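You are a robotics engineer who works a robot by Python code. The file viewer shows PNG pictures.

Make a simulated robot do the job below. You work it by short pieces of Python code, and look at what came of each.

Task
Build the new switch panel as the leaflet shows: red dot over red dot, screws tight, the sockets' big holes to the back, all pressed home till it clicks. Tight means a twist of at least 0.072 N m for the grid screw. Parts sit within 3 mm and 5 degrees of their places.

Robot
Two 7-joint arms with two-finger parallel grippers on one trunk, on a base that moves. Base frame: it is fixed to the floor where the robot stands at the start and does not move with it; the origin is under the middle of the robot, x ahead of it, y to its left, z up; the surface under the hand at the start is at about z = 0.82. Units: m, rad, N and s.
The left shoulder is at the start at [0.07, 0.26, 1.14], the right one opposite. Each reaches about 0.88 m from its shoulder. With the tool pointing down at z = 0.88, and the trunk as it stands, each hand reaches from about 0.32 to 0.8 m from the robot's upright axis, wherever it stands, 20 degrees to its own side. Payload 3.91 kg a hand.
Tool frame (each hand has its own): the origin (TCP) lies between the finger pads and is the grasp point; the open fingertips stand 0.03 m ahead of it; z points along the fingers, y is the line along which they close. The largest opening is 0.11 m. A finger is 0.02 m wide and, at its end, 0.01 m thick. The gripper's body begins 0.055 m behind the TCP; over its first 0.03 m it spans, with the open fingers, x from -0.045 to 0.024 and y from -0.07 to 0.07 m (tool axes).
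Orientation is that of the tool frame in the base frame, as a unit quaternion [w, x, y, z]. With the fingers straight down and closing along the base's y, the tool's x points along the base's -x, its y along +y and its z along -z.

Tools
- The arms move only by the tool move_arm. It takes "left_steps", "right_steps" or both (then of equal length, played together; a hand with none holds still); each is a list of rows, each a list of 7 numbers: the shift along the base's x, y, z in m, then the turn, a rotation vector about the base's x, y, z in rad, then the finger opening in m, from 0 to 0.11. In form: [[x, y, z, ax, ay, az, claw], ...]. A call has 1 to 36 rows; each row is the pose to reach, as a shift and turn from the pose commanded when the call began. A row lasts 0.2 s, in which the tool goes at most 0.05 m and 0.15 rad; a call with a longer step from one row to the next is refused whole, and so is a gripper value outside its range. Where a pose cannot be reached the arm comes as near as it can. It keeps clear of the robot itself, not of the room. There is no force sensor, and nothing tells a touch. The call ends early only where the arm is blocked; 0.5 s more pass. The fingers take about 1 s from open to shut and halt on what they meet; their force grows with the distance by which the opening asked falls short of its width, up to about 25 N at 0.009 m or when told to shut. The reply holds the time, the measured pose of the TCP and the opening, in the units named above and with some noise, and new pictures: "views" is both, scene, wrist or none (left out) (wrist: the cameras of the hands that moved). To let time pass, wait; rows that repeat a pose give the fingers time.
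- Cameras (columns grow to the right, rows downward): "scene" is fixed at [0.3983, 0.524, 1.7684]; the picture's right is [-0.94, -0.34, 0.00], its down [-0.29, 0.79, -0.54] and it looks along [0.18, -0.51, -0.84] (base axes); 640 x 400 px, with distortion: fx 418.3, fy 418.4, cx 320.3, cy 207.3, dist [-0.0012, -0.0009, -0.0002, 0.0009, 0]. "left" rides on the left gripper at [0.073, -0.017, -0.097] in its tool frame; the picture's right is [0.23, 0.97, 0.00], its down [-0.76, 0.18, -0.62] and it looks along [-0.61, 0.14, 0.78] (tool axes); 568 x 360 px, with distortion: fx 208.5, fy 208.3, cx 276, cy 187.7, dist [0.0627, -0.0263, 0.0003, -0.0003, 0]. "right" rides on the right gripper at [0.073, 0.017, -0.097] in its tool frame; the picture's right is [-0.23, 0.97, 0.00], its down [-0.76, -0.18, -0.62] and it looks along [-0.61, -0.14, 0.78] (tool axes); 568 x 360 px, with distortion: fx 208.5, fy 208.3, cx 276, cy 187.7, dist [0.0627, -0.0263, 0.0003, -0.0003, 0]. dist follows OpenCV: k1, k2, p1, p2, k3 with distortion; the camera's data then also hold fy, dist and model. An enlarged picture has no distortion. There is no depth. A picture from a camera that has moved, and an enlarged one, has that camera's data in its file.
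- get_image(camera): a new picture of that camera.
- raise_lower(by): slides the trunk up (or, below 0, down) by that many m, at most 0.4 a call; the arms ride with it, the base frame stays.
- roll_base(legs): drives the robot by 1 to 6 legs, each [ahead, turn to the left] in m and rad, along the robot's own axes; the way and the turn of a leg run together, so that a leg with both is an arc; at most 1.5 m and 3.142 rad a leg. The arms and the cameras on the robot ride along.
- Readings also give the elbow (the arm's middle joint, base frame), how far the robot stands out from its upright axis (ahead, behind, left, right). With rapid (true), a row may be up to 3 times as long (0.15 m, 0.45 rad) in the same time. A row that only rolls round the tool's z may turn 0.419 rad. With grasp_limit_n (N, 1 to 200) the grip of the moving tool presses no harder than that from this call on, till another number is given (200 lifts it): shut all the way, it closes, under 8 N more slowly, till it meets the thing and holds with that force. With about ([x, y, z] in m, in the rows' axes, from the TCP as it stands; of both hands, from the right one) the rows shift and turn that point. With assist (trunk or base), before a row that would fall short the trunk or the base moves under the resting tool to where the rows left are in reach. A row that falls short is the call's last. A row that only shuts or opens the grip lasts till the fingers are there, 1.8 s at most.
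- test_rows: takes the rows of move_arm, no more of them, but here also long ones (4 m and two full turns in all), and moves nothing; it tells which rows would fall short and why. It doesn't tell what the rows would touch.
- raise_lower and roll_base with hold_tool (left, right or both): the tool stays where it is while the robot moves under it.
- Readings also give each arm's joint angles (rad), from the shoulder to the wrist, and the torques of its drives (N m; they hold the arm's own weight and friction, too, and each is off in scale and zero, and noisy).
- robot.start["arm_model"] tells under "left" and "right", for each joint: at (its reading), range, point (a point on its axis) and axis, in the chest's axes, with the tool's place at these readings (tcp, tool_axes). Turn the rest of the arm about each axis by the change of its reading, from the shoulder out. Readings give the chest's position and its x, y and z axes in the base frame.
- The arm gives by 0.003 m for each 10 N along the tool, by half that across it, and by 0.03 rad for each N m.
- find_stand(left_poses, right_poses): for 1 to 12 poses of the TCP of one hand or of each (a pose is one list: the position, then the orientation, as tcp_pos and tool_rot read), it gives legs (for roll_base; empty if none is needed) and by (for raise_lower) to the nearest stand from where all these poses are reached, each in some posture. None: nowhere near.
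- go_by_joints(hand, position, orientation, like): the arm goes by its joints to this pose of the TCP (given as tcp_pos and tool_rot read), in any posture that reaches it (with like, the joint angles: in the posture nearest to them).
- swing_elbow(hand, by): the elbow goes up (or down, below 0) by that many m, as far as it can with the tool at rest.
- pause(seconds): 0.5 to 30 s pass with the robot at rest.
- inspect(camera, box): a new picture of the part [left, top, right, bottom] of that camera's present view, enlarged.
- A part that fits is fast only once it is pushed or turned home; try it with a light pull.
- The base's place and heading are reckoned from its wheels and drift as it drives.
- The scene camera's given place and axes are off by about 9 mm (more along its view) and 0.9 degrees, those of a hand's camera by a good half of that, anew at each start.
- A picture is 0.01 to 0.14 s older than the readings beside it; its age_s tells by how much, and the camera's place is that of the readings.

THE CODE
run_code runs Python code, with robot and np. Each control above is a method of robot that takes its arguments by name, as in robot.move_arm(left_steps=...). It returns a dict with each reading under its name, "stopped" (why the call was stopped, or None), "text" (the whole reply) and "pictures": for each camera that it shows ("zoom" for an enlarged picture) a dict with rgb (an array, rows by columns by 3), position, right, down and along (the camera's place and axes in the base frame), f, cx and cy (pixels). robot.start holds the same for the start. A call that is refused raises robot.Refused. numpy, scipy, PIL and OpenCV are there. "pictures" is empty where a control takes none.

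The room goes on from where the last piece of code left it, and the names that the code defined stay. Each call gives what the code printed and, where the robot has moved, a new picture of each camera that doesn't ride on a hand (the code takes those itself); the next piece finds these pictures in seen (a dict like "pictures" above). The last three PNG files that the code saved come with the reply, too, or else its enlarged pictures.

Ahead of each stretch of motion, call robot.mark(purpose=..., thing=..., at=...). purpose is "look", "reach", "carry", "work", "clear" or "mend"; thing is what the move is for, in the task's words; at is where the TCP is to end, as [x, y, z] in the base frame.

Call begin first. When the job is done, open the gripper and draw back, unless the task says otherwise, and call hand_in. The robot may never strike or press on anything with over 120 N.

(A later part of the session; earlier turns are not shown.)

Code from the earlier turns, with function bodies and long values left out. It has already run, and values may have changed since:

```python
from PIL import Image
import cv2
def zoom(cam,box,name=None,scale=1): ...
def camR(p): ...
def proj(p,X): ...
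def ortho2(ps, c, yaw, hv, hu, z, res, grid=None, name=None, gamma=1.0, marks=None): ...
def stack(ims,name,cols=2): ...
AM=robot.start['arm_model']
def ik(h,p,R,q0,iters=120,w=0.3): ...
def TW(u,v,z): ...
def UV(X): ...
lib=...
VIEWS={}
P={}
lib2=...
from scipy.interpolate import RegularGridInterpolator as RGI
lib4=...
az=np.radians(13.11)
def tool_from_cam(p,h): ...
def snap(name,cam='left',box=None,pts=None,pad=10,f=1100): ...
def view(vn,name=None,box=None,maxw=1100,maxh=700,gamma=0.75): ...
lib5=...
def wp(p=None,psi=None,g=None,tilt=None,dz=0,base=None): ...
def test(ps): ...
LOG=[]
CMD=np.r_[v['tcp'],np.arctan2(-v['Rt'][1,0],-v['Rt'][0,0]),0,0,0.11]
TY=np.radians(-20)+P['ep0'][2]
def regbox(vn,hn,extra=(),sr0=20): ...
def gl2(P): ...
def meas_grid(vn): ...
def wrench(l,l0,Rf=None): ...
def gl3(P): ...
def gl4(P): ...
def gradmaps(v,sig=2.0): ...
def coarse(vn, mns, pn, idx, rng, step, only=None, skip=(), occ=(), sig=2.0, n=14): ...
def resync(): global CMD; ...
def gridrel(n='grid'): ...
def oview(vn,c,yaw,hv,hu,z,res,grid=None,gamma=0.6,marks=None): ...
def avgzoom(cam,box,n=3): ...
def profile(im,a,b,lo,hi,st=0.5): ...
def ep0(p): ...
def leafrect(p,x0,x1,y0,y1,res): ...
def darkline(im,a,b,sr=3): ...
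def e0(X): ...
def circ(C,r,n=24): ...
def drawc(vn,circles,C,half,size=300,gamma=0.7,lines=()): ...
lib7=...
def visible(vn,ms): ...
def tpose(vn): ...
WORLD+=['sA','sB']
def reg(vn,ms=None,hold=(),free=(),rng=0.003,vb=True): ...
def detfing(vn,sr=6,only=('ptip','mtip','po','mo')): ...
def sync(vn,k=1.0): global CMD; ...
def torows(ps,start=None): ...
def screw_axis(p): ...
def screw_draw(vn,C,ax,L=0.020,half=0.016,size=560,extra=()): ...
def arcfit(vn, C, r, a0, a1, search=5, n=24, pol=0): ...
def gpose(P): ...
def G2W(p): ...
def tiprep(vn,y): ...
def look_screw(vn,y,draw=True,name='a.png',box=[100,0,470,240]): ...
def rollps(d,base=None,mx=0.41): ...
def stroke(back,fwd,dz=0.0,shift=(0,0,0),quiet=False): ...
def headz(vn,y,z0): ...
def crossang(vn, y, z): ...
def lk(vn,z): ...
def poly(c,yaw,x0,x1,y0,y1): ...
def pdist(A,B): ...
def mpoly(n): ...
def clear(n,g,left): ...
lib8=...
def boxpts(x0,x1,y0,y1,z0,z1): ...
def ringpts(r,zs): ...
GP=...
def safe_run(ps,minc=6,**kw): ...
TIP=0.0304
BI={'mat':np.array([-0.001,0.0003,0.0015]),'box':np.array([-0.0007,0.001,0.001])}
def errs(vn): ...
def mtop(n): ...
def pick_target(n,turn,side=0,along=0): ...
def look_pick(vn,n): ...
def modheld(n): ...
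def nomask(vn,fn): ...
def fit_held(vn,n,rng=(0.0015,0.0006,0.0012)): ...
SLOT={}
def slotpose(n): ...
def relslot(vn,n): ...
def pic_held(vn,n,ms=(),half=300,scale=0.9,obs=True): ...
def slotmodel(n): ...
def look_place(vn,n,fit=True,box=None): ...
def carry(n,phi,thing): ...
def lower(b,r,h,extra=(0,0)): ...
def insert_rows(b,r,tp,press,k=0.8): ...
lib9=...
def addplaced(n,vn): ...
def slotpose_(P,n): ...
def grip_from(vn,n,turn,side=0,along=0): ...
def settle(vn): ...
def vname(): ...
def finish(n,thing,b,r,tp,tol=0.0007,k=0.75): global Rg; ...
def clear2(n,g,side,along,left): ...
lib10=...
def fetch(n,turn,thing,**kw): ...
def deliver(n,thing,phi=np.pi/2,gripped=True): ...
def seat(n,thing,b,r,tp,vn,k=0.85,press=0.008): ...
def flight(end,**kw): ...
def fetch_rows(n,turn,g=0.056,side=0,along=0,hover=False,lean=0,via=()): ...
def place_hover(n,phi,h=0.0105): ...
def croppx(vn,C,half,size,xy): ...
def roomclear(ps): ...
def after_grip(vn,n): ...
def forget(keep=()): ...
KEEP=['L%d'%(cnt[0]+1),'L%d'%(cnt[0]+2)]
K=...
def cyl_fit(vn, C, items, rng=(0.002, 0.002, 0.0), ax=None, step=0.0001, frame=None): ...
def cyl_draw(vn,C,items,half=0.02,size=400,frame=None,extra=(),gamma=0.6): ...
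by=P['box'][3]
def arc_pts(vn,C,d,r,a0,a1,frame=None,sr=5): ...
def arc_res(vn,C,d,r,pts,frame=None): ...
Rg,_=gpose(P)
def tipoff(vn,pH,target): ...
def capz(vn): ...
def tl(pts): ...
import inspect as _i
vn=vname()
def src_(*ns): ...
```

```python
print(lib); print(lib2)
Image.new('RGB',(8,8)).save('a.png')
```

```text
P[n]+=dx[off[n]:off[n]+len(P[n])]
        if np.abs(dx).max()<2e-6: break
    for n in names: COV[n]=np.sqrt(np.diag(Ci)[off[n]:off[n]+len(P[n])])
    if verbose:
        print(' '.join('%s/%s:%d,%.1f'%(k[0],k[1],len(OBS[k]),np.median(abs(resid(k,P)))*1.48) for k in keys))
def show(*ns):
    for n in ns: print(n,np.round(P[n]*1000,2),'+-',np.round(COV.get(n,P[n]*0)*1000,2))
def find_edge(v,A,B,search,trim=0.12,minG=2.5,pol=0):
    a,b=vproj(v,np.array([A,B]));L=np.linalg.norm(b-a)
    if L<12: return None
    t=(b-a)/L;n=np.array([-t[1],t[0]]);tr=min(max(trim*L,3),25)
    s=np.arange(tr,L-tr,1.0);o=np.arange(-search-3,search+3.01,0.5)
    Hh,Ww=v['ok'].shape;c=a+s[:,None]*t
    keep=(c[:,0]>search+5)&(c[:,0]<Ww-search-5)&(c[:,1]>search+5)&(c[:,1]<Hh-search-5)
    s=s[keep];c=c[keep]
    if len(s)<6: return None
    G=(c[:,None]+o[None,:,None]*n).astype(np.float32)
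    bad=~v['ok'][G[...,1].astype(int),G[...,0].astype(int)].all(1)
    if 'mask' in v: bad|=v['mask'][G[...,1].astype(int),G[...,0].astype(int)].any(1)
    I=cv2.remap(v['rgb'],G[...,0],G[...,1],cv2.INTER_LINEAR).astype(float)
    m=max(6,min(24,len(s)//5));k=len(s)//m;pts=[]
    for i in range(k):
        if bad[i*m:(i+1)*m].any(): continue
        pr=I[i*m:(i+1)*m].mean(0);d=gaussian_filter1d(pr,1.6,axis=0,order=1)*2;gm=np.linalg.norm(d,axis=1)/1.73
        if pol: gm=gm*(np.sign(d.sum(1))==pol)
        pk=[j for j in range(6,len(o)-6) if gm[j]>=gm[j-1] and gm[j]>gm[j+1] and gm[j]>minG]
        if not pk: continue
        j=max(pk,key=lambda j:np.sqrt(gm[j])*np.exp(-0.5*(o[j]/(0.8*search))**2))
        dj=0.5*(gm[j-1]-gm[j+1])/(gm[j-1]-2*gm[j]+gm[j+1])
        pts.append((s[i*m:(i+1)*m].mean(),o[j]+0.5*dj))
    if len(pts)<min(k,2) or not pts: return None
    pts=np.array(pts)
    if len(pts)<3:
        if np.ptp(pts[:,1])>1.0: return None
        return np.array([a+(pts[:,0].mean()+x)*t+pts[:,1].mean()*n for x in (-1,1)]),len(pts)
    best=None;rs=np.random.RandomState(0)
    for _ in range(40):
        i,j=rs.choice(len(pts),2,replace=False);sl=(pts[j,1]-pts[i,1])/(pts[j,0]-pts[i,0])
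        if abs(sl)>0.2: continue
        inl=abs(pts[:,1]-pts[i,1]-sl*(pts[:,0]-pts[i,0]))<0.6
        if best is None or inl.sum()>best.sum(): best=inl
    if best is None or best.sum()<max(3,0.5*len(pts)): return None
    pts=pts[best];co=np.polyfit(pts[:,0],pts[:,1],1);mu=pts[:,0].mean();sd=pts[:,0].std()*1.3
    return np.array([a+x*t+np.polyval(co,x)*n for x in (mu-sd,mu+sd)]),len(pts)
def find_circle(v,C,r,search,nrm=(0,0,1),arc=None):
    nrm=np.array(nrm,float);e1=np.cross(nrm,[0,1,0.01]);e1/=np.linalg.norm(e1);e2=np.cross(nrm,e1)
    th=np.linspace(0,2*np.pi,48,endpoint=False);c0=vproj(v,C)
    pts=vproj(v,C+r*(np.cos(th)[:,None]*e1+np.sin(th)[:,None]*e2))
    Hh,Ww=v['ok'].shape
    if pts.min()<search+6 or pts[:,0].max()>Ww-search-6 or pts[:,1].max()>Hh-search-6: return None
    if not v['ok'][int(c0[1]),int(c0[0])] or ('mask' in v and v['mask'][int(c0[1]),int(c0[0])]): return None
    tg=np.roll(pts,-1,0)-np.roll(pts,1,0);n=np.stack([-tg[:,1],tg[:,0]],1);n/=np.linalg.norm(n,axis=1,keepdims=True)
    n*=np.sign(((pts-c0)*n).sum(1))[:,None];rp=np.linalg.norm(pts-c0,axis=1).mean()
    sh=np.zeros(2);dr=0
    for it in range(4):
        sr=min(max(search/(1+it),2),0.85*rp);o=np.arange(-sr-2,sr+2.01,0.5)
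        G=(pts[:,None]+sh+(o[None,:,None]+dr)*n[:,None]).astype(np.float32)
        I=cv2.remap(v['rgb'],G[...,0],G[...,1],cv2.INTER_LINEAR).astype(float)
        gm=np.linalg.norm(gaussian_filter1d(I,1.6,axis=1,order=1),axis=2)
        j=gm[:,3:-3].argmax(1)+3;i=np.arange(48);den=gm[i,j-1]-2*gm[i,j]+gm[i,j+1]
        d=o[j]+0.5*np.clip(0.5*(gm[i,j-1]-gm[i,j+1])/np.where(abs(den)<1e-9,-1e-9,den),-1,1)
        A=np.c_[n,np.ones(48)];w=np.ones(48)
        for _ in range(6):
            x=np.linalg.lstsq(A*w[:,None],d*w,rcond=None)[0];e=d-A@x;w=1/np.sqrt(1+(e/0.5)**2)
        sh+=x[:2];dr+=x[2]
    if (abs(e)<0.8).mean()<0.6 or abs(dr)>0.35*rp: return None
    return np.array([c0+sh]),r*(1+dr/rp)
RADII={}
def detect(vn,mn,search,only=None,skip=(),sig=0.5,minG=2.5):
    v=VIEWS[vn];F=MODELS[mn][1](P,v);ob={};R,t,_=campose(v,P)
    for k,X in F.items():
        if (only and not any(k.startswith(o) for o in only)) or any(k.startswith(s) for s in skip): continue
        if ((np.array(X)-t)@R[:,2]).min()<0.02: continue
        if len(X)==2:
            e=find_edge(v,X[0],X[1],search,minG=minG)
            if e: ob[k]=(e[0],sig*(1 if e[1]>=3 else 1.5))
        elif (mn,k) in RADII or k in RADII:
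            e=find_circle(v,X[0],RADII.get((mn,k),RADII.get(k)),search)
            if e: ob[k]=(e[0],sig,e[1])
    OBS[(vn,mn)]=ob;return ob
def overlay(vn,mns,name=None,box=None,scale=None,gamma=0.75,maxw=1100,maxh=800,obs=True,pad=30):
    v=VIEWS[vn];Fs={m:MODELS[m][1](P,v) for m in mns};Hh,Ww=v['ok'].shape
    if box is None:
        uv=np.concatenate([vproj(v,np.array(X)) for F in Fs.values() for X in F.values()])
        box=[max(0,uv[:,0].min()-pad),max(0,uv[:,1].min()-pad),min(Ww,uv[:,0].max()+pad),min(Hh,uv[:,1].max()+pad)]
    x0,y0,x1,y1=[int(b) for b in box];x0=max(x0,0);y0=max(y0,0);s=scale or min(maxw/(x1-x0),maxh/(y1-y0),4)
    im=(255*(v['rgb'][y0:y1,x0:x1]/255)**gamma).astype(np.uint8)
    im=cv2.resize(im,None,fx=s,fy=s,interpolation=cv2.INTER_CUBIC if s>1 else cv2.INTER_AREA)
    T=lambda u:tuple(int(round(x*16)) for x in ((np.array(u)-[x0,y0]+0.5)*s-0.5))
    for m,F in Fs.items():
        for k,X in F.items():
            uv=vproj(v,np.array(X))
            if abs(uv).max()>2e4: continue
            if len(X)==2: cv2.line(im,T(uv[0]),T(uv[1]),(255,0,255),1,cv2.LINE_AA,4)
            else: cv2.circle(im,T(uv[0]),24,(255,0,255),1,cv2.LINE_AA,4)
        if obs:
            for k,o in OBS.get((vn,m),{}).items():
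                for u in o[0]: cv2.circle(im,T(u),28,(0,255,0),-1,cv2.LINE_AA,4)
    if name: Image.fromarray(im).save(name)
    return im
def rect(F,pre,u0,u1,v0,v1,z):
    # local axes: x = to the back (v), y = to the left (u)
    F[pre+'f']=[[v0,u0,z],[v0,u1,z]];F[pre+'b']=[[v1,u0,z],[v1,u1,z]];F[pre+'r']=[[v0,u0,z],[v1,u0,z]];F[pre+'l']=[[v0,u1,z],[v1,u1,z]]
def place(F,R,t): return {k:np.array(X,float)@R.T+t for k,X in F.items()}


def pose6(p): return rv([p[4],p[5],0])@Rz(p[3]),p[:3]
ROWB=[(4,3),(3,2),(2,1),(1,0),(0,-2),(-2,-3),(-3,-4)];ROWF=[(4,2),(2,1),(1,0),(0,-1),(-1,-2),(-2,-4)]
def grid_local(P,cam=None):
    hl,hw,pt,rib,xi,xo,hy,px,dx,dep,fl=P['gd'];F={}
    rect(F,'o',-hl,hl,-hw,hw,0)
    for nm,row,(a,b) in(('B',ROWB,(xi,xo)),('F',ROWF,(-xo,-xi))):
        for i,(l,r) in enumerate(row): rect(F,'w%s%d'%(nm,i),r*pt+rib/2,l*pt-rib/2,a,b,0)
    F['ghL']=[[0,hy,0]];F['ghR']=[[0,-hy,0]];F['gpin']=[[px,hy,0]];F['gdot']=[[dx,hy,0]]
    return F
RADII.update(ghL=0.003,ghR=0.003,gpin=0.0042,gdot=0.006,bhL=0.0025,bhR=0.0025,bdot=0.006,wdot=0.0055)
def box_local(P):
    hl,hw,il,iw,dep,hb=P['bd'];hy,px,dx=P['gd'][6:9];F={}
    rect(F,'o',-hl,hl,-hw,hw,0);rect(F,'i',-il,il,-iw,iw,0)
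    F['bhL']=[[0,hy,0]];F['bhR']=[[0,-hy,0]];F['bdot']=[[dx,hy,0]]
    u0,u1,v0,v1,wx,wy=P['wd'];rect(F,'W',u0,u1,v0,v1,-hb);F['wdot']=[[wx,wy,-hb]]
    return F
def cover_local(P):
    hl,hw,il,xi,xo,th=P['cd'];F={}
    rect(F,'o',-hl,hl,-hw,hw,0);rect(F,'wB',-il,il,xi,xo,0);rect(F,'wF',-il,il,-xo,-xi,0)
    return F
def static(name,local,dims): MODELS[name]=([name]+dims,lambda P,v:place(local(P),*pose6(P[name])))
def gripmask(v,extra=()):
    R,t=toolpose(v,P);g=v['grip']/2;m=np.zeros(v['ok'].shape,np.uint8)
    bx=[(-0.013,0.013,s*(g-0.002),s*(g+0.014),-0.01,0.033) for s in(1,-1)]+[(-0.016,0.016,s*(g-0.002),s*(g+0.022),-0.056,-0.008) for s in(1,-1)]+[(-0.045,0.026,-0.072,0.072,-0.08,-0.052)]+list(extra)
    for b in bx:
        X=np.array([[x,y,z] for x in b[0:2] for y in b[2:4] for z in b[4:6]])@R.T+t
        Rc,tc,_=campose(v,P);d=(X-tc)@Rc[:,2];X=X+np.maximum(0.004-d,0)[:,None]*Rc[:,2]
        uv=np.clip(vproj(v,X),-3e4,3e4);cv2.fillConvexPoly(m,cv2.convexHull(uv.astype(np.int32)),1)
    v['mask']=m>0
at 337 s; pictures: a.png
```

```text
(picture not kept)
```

```python
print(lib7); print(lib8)
Image.new('RGB',(8,8)).save('a.png')
```

```text
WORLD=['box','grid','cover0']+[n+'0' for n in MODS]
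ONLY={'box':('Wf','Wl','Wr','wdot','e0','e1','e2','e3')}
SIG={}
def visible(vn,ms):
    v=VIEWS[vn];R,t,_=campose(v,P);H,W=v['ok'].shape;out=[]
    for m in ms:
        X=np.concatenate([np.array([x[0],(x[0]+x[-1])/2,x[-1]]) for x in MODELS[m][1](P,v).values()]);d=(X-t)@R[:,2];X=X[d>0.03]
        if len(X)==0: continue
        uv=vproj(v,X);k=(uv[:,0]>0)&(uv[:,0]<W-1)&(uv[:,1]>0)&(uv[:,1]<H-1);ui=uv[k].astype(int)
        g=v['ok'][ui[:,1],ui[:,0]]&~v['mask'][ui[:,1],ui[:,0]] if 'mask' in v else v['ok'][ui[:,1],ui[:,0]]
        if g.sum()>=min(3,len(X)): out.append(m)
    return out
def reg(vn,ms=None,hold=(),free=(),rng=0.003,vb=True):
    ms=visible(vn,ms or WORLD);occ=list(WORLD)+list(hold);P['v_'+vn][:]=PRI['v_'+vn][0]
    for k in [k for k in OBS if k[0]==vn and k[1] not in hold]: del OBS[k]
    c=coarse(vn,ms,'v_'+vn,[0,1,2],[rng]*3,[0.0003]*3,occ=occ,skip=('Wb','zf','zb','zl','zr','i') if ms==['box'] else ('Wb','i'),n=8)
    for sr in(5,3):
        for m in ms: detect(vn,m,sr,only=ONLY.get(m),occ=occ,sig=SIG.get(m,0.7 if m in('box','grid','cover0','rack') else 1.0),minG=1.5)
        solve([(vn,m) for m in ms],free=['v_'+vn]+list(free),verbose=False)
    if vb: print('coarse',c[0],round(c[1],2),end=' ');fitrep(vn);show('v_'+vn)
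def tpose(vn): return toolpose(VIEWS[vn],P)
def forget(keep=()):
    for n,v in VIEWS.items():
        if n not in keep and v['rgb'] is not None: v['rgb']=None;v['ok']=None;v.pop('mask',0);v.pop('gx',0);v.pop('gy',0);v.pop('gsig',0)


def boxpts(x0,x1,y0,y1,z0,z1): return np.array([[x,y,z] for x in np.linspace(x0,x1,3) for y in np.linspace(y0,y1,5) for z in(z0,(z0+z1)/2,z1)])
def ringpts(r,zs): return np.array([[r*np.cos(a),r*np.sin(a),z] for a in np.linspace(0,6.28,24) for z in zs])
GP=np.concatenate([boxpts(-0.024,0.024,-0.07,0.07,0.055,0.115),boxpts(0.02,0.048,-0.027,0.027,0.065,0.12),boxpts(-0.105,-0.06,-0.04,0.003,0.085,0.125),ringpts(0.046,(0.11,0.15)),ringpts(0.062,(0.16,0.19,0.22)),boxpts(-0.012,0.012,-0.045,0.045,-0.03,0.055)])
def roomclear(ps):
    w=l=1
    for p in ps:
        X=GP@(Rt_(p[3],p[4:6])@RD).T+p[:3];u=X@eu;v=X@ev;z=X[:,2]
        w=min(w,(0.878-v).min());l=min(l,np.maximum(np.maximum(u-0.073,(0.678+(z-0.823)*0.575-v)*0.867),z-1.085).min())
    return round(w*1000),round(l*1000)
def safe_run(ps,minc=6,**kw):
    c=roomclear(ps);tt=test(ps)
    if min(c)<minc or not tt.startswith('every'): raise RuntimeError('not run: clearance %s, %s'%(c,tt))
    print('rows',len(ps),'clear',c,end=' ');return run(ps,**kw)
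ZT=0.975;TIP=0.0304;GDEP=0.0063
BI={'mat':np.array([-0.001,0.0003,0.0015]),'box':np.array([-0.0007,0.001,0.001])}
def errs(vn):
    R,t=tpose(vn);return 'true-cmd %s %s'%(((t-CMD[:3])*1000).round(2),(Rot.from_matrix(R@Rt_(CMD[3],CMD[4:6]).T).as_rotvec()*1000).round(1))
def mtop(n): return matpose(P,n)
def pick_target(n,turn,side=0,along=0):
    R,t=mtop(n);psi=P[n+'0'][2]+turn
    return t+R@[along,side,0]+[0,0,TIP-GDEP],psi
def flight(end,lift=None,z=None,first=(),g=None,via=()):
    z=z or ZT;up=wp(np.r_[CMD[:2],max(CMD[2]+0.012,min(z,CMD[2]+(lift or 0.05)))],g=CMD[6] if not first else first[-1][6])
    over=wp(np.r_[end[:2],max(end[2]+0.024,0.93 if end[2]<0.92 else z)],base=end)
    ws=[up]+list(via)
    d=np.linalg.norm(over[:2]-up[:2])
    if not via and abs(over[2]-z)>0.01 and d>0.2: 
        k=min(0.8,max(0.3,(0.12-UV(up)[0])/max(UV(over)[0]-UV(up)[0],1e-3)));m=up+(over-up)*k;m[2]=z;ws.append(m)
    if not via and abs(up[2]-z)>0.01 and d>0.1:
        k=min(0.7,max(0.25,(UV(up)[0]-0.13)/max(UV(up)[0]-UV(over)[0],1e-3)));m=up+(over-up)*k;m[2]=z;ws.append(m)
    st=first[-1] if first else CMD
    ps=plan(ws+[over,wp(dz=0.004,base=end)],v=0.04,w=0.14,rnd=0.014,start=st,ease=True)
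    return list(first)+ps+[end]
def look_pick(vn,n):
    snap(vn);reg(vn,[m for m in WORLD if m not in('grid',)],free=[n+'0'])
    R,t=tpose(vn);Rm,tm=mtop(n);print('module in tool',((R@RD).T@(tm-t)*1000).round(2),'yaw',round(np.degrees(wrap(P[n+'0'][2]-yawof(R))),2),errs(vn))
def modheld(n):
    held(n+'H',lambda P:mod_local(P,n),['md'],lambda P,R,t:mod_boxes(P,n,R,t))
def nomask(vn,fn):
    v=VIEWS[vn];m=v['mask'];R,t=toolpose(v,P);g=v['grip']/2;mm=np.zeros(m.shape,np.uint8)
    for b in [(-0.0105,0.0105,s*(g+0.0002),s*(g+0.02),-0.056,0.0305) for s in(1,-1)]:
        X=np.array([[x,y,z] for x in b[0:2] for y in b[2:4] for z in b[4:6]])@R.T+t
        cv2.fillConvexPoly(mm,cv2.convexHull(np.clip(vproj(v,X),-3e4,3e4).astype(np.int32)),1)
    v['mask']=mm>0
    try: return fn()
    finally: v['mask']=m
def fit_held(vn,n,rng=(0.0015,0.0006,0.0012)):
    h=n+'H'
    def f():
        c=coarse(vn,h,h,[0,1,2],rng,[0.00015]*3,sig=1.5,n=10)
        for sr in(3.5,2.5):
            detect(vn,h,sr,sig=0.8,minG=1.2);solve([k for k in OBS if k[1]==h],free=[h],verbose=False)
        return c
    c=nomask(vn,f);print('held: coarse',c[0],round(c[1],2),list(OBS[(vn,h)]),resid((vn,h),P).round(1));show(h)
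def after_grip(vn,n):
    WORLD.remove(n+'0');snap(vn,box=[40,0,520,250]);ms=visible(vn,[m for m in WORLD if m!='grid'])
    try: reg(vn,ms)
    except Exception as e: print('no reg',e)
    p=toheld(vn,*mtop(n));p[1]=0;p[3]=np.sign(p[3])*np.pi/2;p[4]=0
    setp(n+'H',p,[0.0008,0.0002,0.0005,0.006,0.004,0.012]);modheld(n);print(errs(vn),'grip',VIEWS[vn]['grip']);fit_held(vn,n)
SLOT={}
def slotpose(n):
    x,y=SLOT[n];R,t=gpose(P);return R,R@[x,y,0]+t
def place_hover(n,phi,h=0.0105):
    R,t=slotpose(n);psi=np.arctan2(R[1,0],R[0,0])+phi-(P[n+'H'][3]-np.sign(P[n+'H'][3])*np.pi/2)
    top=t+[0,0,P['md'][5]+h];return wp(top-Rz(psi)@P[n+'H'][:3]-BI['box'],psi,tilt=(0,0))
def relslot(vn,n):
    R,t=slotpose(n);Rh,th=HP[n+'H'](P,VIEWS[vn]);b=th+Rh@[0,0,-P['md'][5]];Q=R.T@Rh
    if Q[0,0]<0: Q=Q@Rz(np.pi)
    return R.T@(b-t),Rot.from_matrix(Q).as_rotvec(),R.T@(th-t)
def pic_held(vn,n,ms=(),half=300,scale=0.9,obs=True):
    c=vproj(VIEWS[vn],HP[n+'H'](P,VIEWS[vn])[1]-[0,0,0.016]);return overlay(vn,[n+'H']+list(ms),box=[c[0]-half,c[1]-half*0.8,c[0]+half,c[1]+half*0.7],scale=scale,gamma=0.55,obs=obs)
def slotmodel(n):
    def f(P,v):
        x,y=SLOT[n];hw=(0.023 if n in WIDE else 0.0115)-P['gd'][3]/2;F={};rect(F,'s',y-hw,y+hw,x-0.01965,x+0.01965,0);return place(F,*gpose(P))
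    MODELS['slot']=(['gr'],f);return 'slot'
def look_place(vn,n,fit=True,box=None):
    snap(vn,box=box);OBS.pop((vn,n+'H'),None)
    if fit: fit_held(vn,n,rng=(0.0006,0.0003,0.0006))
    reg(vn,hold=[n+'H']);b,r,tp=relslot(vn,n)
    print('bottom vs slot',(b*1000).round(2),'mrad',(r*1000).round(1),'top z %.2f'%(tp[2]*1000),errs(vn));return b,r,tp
at 337 s; pictures: a.png
```

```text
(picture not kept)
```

```python
import traceback
print(az,tl,TY)
try:
    vn=vname(); snap(vn,box=[200,100,300,160])
except Exception: traceback.print_exc(file=__import__('sys').stdout)
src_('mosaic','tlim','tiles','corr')
Image.new('RGB',(8,8)).save('a.png')
```

```text
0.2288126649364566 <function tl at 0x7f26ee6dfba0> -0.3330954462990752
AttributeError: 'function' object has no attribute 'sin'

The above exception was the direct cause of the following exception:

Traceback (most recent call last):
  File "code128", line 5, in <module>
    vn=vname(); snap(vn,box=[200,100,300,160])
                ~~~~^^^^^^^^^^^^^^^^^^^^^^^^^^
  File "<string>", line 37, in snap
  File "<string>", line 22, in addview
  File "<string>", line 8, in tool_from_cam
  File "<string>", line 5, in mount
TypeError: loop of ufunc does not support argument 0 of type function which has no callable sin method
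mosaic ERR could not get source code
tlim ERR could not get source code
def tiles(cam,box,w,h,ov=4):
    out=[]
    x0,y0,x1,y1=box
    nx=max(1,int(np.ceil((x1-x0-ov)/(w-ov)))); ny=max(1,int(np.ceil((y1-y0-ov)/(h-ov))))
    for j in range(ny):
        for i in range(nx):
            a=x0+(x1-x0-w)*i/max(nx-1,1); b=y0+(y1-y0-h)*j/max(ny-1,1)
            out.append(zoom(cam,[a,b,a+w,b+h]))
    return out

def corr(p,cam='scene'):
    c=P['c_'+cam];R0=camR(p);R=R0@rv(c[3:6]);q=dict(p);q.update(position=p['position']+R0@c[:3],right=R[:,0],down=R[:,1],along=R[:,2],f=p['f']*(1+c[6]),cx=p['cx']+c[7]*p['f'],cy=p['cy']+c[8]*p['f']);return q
at 337 s; pictures: a.png
```

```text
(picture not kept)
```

```python
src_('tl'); tl_fn=tl; tl=np.radians(38.46)
print(lib9); print(lib10)
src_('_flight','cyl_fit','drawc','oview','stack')
vn=vname(); snap(vn); reg(vn); print(errs(vn), LOG[-1]['e'],LOG[-1]['g'])
view(vn,'a.png')
```

```text
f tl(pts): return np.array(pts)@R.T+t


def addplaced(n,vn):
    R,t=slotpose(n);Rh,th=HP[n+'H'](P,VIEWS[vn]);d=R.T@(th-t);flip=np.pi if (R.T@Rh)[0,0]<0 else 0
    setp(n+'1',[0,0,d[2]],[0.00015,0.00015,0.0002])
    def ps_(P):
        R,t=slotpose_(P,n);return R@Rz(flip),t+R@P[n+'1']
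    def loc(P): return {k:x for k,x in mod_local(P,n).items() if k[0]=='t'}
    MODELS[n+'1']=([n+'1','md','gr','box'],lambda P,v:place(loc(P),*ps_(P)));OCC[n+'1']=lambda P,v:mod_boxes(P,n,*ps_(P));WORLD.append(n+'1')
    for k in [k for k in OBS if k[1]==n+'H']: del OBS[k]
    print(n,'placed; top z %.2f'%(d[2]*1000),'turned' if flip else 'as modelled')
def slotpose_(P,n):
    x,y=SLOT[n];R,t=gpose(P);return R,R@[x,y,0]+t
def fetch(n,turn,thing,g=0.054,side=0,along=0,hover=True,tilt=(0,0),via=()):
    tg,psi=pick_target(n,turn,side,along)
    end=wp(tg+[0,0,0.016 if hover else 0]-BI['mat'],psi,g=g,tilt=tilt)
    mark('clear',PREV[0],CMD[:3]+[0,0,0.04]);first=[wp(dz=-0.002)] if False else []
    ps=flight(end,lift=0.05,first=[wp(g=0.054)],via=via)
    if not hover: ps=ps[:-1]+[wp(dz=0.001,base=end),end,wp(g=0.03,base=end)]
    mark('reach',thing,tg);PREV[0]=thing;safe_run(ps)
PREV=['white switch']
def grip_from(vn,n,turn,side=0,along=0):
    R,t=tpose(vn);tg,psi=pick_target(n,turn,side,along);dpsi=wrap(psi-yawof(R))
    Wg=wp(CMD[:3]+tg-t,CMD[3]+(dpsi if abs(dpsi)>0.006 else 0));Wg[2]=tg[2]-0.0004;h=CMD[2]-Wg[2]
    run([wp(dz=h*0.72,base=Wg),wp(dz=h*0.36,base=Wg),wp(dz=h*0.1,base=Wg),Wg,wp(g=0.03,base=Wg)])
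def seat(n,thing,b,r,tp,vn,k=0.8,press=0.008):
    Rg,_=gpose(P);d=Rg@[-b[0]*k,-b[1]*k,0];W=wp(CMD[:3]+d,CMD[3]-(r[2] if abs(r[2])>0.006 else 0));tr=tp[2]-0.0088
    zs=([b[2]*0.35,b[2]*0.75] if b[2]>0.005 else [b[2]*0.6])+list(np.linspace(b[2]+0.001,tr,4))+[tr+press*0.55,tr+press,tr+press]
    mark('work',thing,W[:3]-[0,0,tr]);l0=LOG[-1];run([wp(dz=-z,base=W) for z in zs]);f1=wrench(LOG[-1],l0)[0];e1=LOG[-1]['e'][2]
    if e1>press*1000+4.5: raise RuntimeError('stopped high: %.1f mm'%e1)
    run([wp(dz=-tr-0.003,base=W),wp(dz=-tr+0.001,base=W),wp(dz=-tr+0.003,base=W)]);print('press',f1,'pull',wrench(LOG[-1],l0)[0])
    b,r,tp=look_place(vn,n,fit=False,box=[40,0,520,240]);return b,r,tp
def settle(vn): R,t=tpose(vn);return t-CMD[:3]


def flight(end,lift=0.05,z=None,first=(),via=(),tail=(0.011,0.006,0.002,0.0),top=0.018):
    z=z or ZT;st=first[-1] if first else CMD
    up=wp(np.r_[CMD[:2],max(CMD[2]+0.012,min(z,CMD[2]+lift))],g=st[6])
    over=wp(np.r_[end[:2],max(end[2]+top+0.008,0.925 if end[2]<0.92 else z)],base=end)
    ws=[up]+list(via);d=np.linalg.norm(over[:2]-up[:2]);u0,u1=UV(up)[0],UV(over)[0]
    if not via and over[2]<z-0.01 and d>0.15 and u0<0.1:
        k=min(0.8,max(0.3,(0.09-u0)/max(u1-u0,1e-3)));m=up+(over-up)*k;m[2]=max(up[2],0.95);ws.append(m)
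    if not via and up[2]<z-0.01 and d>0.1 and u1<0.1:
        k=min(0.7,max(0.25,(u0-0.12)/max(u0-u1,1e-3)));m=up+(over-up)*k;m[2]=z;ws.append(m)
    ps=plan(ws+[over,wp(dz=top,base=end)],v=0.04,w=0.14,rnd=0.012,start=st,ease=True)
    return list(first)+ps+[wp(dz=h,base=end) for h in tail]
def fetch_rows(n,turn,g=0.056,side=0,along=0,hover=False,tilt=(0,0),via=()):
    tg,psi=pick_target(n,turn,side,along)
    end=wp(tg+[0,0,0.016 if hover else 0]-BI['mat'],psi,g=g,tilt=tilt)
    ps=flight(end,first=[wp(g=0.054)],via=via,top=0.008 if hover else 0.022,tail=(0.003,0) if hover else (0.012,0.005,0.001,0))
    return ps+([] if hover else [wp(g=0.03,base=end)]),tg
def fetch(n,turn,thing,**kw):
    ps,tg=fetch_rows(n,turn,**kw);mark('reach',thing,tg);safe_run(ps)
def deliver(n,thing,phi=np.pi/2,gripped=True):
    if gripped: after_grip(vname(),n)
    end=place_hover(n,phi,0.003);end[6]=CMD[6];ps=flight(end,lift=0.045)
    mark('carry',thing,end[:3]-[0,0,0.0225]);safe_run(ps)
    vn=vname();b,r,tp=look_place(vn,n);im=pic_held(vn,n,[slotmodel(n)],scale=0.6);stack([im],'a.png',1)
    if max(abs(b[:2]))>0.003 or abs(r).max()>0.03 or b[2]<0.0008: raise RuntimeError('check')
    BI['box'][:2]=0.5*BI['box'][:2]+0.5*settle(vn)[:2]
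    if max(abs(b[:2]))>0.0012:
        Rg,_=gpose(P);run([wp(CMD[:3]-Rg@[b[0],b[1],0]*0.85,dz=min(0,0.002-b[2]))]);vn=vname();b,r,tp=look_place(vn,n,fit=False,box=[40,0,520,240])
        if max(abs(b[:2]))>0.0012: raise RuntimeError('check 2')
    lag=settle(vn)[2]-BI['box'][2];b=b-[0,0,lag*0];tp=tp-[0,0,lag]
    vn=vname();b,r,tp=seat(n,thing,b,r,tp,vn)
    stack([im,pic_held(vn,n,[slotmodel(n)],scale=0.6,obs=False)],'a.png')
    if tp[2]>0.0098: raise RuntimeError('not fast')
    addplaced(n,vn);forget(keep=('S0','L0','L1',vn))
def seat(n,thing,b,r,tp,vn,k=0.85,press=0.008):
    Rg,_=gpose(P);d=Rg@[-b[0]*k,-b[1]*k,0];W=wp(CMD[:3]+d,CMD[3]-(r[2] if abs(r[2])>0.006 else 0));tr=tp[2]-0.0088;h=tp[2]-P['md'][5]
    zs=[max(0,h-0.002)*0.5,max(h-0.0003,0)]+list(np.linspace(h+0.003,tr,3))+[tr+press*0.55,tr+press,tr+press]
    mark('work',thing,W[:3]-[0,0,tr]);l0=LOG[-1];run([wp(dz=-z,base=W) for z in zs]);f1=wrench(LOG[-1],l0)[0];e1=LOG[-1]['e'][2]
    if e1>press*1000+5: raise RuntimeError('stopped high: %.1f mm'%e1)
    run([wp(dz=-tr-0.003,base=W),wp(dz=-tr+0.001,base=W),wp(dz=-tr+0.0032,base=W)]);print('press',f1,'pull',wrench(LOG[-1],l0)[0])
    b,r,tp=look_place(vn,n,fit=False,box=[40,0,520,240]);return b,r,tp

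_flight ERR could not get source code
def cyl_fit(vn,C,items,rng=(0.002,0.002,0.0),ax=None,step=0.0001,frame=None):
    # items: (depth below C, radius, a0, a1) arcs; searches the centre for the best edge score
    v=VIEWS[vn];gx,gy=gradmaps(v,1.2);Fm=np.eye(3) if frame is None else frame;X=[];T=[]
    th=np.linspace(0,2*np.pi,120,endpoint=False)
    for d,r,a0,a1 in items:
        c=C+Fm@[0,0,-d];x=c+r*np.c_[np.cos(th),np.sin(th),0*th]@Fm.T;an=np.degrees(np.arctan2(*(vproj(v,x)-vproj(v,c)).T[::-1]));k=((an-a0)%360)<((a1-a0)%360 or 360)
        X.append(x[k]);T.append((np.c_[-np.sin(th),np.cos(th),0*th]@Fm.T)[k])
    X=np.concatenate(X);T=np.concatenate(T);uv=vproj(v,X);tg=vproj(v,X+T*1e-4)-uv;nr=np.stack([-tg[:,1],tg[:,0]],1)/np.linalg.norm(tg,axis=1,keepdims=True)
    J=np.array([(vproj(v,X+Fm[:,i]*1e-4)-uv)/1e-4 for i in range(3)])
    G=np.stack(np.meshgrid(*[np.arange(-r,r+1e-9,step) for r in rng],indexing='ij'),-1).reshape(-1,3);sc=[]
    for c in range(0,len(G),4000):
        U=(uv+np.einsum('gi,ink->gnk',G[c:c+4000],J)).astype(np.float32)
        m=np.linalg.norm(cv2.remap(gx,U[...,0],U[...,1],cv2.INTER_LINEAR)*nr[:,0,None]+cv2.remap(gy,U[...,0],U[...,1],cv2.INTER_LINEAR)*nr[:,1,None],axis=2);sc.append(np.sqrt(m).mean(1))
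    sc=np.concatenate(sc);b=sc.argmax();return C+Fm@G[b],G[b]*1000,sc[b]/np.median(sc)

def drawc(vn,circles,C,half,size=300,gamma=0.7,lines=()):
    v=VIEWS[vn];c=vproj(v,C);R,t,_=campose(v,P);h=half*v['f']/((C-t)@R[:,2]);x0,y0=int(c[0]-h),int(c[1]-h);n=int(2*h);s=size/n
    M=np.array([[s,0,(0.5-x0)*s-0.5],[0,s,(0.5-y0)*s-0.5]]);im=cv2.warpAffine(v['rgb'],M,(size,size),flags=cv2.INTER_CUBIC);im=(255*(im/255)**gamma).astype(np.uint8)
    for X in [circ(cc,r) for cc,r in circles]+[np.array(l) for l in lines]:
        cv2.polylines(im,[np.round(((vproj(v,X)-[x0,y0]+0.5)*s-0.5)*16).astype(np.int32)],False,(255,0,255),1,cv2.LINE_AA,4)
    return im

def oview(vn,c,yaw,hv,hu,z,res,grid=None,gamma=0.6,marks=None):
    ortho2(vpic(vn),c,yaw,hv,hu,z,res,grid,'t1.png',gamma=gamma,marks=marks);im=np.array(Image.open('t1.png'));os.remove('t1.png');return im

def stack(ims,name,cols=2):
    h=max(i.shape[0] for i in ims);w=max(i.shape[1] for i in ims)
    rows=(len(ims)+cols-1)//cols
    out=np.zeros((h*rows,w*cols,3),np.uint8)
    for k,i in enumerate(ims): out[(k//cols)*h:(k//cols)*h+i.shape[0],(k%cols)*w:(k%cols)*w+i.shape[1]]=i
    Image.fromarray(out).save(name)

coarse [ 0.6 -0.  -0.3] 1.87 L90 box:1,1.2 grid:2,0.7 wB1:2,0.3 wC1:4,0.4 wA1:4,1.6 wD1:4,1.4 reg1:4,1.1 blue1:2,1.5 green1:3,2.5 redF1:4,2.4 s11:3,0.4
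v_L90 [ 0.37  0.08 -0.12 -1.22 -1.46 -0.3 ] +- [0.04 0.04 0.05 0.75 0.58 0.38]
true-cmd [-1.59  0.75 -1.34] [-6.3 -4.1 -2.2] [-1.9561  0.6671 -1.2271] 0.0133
at 337 s; pictures: a.png
```

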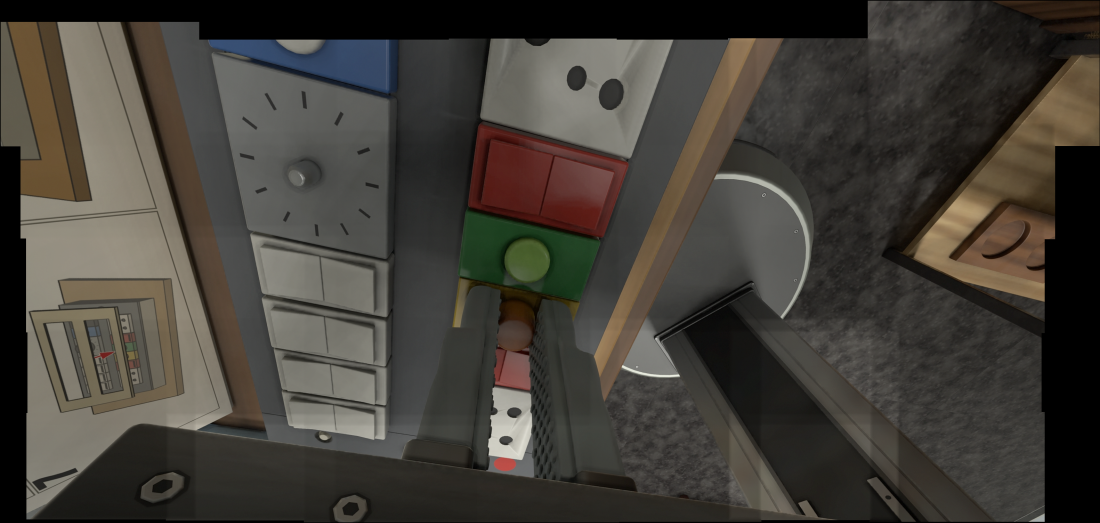

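```python
KEEP=list(KEEP)+[vn]; vS=vn
print(P['reg1'],SLOT['reg'],P['md'],P['gd'],P['cd'])
shaft0=G2W([SLOT['reg'][0]+P['reg1'][0],SLOT['reg'][1]+P['reg1'][1],P['reg1'][2]])
ims=[]
for h in (0.009,0.010,0.011):
    C_,dG,sc_=cyl_fit(vS,shaft0+Rg@[0,0,h],[(0,0.003,0,360)],rng=(0.002,0.002,0),frame=Rg); print(h,dG,sc_)
C_,dG,sc_=cyl_fit(vS,shaft0,[(0,0.003,-150,30)],rng=(0.002,0.002,0),frame=Rg); print('base',dG,sc_)
stack([cyl_draw(vS,shaft0+Rg@[0,0,0.010],[(0,0.003),(0.010,0.003)],half=0.012,size=500,frame=Rg),drawc(vS,[],shaft0+[0,0,0.005],0.012,500)],'a.png')
print(K,UV(K),by,np.degrees(CMD[3]-by),LOG[-1]['q'])
```

```text
[ 0.0001 -0.      0.0091] (0.034, -0.023) [0.0218 0.0109 0.0085 0.0187 0.0096 0.0284 0.0224 0.021 ] [ 0.118   0.073   0.023   0.0022  0.0143  0.0537  0.107   0.045  -0.05    0.017   0.004 ] [0.1178 0.0728 0.0927 0.011  0.0571 0.004 ]
0.009 [ 1.1 -0.1  0. ] 1.5033824338436947
0.01 [ 0.4 -1.1  0. ] 1.5115558992274831
0.011 [ 0.  -1.4  0. ] 1.5788327732135072
base [ 0.  -0.1  0. ] 1.9171925490354815
[0.8793 0.078  0.8413] [0.3612 0.8055] -0.34310760177545035 90.0 [ 1.508  0.197 -2.03   1.676 -1.107 -0.115 -1.   ]
at 337 s; pictures: a.png
```

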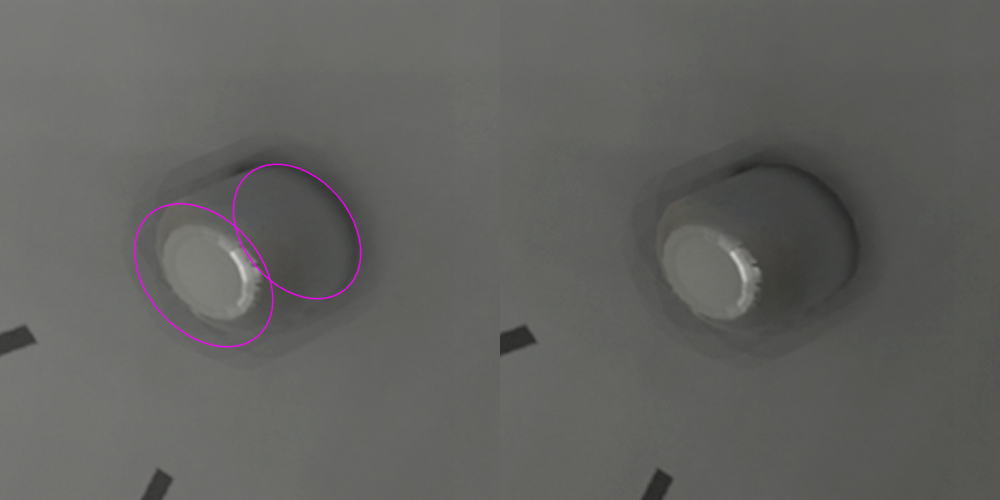

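```python
vs='S'+vname(); snap(vs,cam='scene',pts=[TW(0.28,0.72,0.826),TW(0.46,0.72,0.826),TW(0.28,0.878,0.826),TW(0.46,0.878,0.826)])
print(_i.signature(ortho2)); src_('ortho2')
print(KEEP,[k for k,v_ in VIEWS.items() if v_['rgb'] is not None])
im1=oview(vs,TW(0.36,0.80,0.826),by,0.07,0.09,0.83,0.0003,grid=None)
stack([im1],'a.png',1)
print(AM['left'].keys() if isinstance(AM,dict) and 'left' in AM else type(AM)); print(RGI)
for phi in (50,55,60,65,70,90,290,300,305):
    end=wp(K+[0,0,TIP-0.009]-BI['mat'],by+np.radians(phi),g=0.034)
    ps=flight(end,first=[wp(g=0.026)])
    print(phi,len(ps),roomclear(ps),test(ps)[:300])
```

```text
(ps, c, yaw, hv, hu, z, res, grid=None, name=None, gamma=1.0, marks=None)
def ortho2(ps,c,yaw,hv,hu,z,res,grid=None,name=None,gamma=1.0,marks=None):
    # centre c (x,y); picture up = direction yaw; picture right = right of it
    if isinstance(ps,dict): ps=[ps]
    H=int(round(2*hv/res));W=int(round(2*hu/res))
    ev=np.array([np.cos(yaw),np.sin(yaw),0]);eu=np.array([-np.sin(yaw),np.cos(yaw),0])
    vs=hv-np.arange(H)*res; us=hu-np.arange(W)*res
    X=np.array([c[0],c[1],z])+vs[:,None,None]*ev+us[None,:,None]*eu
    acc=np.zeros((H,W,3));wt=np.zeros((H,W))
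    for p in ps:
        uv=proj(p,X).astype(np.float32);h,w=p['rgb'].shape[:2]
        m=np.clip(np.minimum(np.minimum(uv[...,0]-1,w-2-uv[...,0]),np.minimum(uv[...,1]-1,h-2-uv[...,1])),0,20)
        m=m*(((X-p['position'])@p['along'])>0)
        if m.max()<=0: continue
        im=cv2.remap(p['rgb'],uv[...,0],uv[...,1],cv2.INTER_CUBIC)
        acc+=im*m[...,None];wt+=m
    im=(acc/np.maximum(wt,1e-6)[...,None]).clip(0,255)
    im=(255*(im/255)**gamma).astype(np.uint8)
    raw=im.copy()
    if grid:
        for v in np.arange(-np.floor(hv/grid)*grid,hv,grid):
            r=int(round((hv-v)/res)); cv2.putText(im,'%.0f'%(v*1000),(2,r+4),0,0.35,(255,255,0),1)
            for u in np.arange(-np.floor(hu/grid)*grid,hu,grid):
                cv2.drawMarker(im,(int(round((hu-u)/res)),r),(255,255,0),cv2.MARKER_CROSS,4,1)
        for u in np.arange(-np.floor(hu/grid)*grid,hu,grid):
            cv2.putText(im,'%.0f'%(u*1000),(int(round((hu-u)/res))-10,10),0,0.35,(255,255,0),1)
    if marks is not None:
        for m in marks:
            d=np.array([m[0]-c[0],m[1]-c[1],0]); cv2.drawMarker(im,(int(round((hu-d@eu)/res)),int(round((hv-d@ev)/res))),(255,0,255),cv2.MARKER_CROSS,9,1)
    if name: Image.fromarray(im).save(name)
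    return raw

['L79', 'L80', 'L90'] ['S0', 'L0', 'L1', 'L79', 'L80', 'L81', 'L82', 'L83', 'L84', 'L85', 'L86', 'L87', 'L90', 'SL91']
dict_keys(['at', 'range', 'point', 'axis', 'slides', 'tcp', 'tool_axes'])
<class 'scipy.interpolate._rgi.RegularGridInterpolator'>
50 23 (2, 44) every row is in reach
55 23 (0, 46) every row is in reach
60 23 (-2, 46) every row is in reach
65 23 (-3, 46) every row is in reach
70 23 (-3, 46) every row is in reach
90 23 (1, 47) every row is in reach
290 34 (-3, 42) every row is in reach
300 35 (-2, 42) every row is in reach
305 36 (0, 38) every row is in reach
at 337 s; pictures: scene, a.png
```

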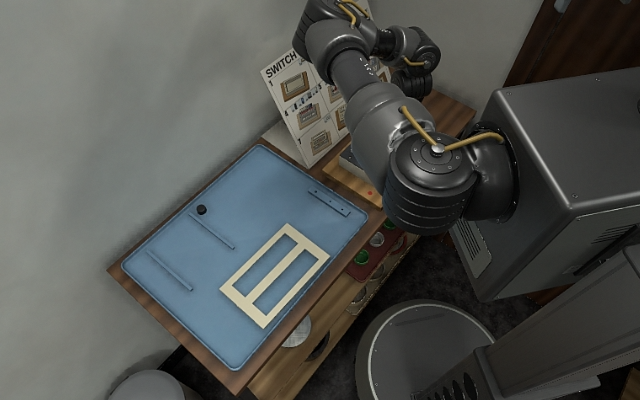

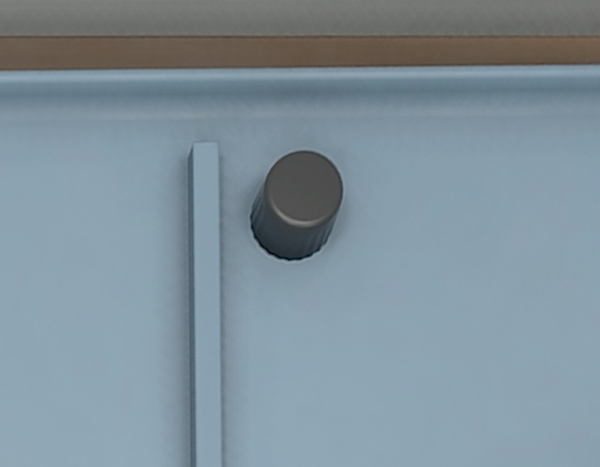

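```python
print(np.round(AM['left']['range'],2)); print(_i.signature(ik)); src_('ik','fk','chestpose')
GP0=GP.copy()
GP=np.concatenate([boxpts(-0.024,0.024,-0.059,0.059,0.055,0.115),GP0[45:-45],boxpts(-0.012,0.012,-0.04,0.04,-0.03,0.055)])
for phi in (45,55,60,65,75,90):
    end=wp(K+[0,0,TIP-0.009+0.016]-BI['mat'],by+np.radians(phi),g=0.036)
    ps=flight(end,first=[wp(g=0.026)],top=0.008,tail=(0.003,0))
    print(phi,len(ps),roomclear(ps),roomclear([end]))
near=[l_ for l_ in LOG if UV(l_['cmd'])[1]>0.74]
for l_ in near[::3]: print(UV(l_['cmd']).round(3),round(np.degrees(l_['cmd'][3]-by)),l_['q'].round(2),l_['cmd'][6],roomclear([l_['cmd']]))
Image.new('RGB',(8,8)).save('a.png')
```

```text
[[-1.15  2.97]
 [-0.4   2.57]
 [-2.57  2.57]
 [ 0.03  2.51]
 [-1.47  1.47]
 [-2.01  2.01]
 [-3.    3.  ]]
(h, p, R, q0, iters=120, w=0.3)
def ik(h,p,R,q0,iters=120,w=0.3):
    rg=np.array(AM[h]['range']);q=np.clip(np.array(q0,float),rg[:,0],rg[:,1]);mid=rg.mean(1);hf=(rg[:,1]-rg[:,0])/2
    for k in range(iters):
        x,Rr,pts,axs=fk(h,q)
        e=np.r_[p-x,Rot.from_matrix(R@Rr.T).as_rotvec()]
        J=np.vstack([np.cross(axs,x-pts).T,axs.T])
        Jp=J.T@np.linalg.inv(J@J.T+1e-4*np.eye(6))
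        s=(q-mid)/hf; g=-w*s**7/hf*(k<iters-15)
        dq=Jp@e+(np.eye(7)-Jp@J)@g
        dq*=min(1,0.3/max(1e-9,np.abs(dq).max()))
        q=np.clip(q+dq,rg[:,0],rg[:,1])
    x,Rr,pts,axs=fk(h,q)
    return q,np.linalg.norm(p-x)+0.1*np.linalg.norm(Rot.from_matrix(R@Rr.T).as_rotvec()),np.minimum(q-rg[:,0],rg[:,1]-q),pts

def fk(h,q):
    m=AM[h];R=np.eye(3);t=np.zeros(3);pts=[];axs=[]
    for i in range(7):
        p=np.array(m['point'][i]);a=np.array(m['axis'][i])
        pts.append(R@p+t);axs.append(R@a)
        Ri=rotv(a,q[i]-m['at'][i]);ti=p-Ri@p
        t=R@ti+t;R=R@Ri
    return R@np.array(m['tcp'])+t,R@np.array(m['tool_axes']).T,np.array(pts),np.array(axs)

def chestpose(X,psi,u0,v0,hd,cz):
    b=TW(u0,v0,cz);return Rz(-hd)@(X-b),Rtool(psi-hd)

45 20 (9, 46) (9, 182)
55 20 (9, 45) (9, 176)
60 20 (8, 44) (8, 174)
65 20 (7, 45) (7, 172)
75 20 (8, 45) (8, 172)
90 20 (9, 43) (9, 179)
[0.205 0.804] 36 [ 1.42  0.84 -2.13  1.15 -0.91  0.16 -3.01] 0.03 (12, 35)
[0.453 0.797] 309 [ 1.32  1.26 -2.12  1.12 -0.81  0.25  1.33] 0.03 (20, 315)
at 337 s; pictures: a.png
```

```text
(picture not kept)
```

```python
pr_=robot.get_image(camera='right')['pictures']['right']
R_,t_=tpose(vS)
print(proj(pr_,t_+np.array([[0,0,0],[0,0,0.1],[0,0,0.2]])),pr_['position'],pr_['along'])
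Image.fromarray(pr_['rgb']).resize((1136,720)).save('a.png')
for k_ in ('S0','L0','L1'): print(k_,VIEWS[k_]['rgb'].shape)
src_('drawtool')
```

```text
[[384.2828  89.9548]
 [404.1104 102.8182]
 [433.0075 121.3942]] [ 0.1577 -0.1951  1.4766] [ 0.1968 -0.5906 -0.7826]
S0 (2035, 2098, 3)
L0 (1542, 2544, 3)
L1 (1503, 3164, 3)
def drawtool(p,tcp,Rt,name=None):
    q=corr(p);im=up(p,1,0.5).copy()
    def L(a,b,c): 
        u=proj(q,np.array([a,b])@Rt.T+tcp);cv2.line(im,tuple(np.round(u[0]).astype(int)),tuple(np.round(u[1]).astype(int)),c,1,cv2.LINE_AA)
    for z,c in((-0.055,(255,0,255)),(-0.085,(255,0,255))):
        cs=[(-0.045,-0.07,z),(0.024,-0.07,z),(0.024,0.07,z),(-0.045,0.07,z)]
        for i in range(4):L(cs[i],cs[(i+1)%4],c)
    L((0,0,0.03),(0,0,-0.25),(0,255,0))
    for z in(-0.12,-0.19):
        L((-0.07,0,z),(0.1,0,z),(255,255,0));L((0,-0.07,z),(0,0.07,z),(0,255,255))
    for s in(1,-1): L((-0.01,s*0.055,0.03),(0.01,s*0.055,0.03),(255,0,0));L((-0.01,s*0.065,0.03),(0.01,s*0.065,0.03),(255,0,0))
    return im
at 337 s; pictures: a.png
```

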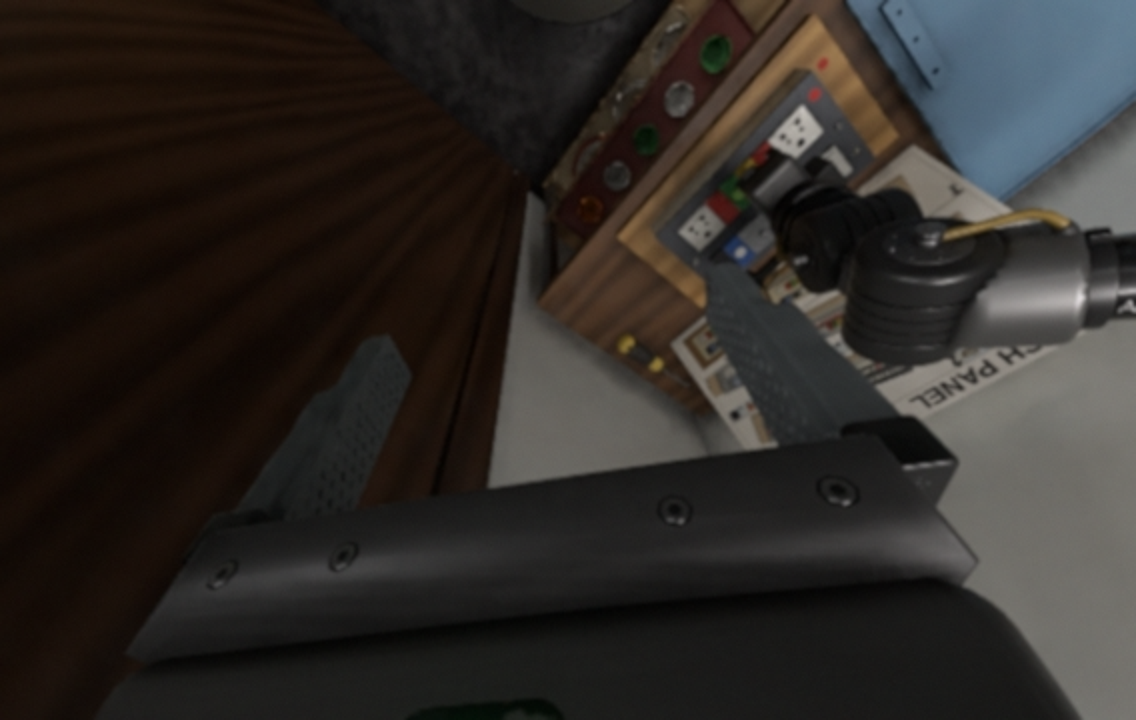

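```python
Rr_,tr_=tool_from_cam(pr_,'right')
def undist_ray(p,uv):
    Kc=np.array([[208.5,0,276],[0,208.3,187.7],[0,0,1]]);x=cv2.undistortPoints(np.array(uv,float).reshape(-1,1,2),Kc,np.array([0.0627,-0.0263,0.0003,-0.0003,0])).reshape(-1,2)
    return np.c_[x,np.ones(len(x))]@camR(p).T
uv_=np.array([(886,438),(975,560),(215,530),(128,655),(950,585),(1075,715),(150,665),(100,718),(955,462),(920,420)])/2
d_=undist_ray(pr_,uv_)@Rr_;o_=Rr_.T@(np.array(pr_['position'])-tr_)
for x_ in (0.012,0.018,0.024): print(x_,(o_+d_*((x_-o_[0])/d_[:,0])[:,None]).round(4).tolist())
Rl_,tl_=tpose(vS); c_=proj(pr_,tl_+[0,0,0.08])
z_=zoom('right',[c_[0]-70,c_[1]-45,c_[0]+72,c_[1]+45])
Image.fromarray((255*(z_['rgb']/255)**0.6).astype(np.uint8)).resize((1136,720),Image.LANCZOS).save('a.png')
```

```text
0.012 [[0.012, 0.0574, -0.0499], [0.012, 0.056, -0.0698], [0.012, -0.067, -0.0485], [0.012, -0.0673, -0.0707], [0.012, 0.0515, -0.0724], [0.012, 0.0546, -0.0857], [0.012, -0.0615, -0.0725], [0.012, -0.0648, -0.0792], [0.012, 0.0631, -0.0558], [0.012, 0.0638, -0.0473]]
0.018 [[0.018, 0.0534, -0.0546], [0.018, 0.0521, -0.0725], [0.018, -0.0588, -0.0533], [0.018, -0.059, -0.0733], [0.018, 0.0481, -0.0748], [0.018, 0.0509, -0.0869], [0.018, -0.0537, -0.0749], [0.018, -0.0567, -0.081], [0.018, 0.0586, -0.0599], [0.018, 0.0592, -0.0522]]
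0.024 [[0.024, 0.0495, -0.0592], [0.024, 0.0483, -0.0752], [0.024, -0.0505, -0.0581], [0.024, -0.0507, -0.0759], [0.024, 0.0447, -0.0773], [0.024, 0.0472, -0.088], [0.024, -0.046, -0.0773], [0.024, -0.0487, -0.0828], [0.024, 0.0541, -0.0639], [0.024, 0.0546, -0.0571]]
at 337 s; pictures: a.png
```

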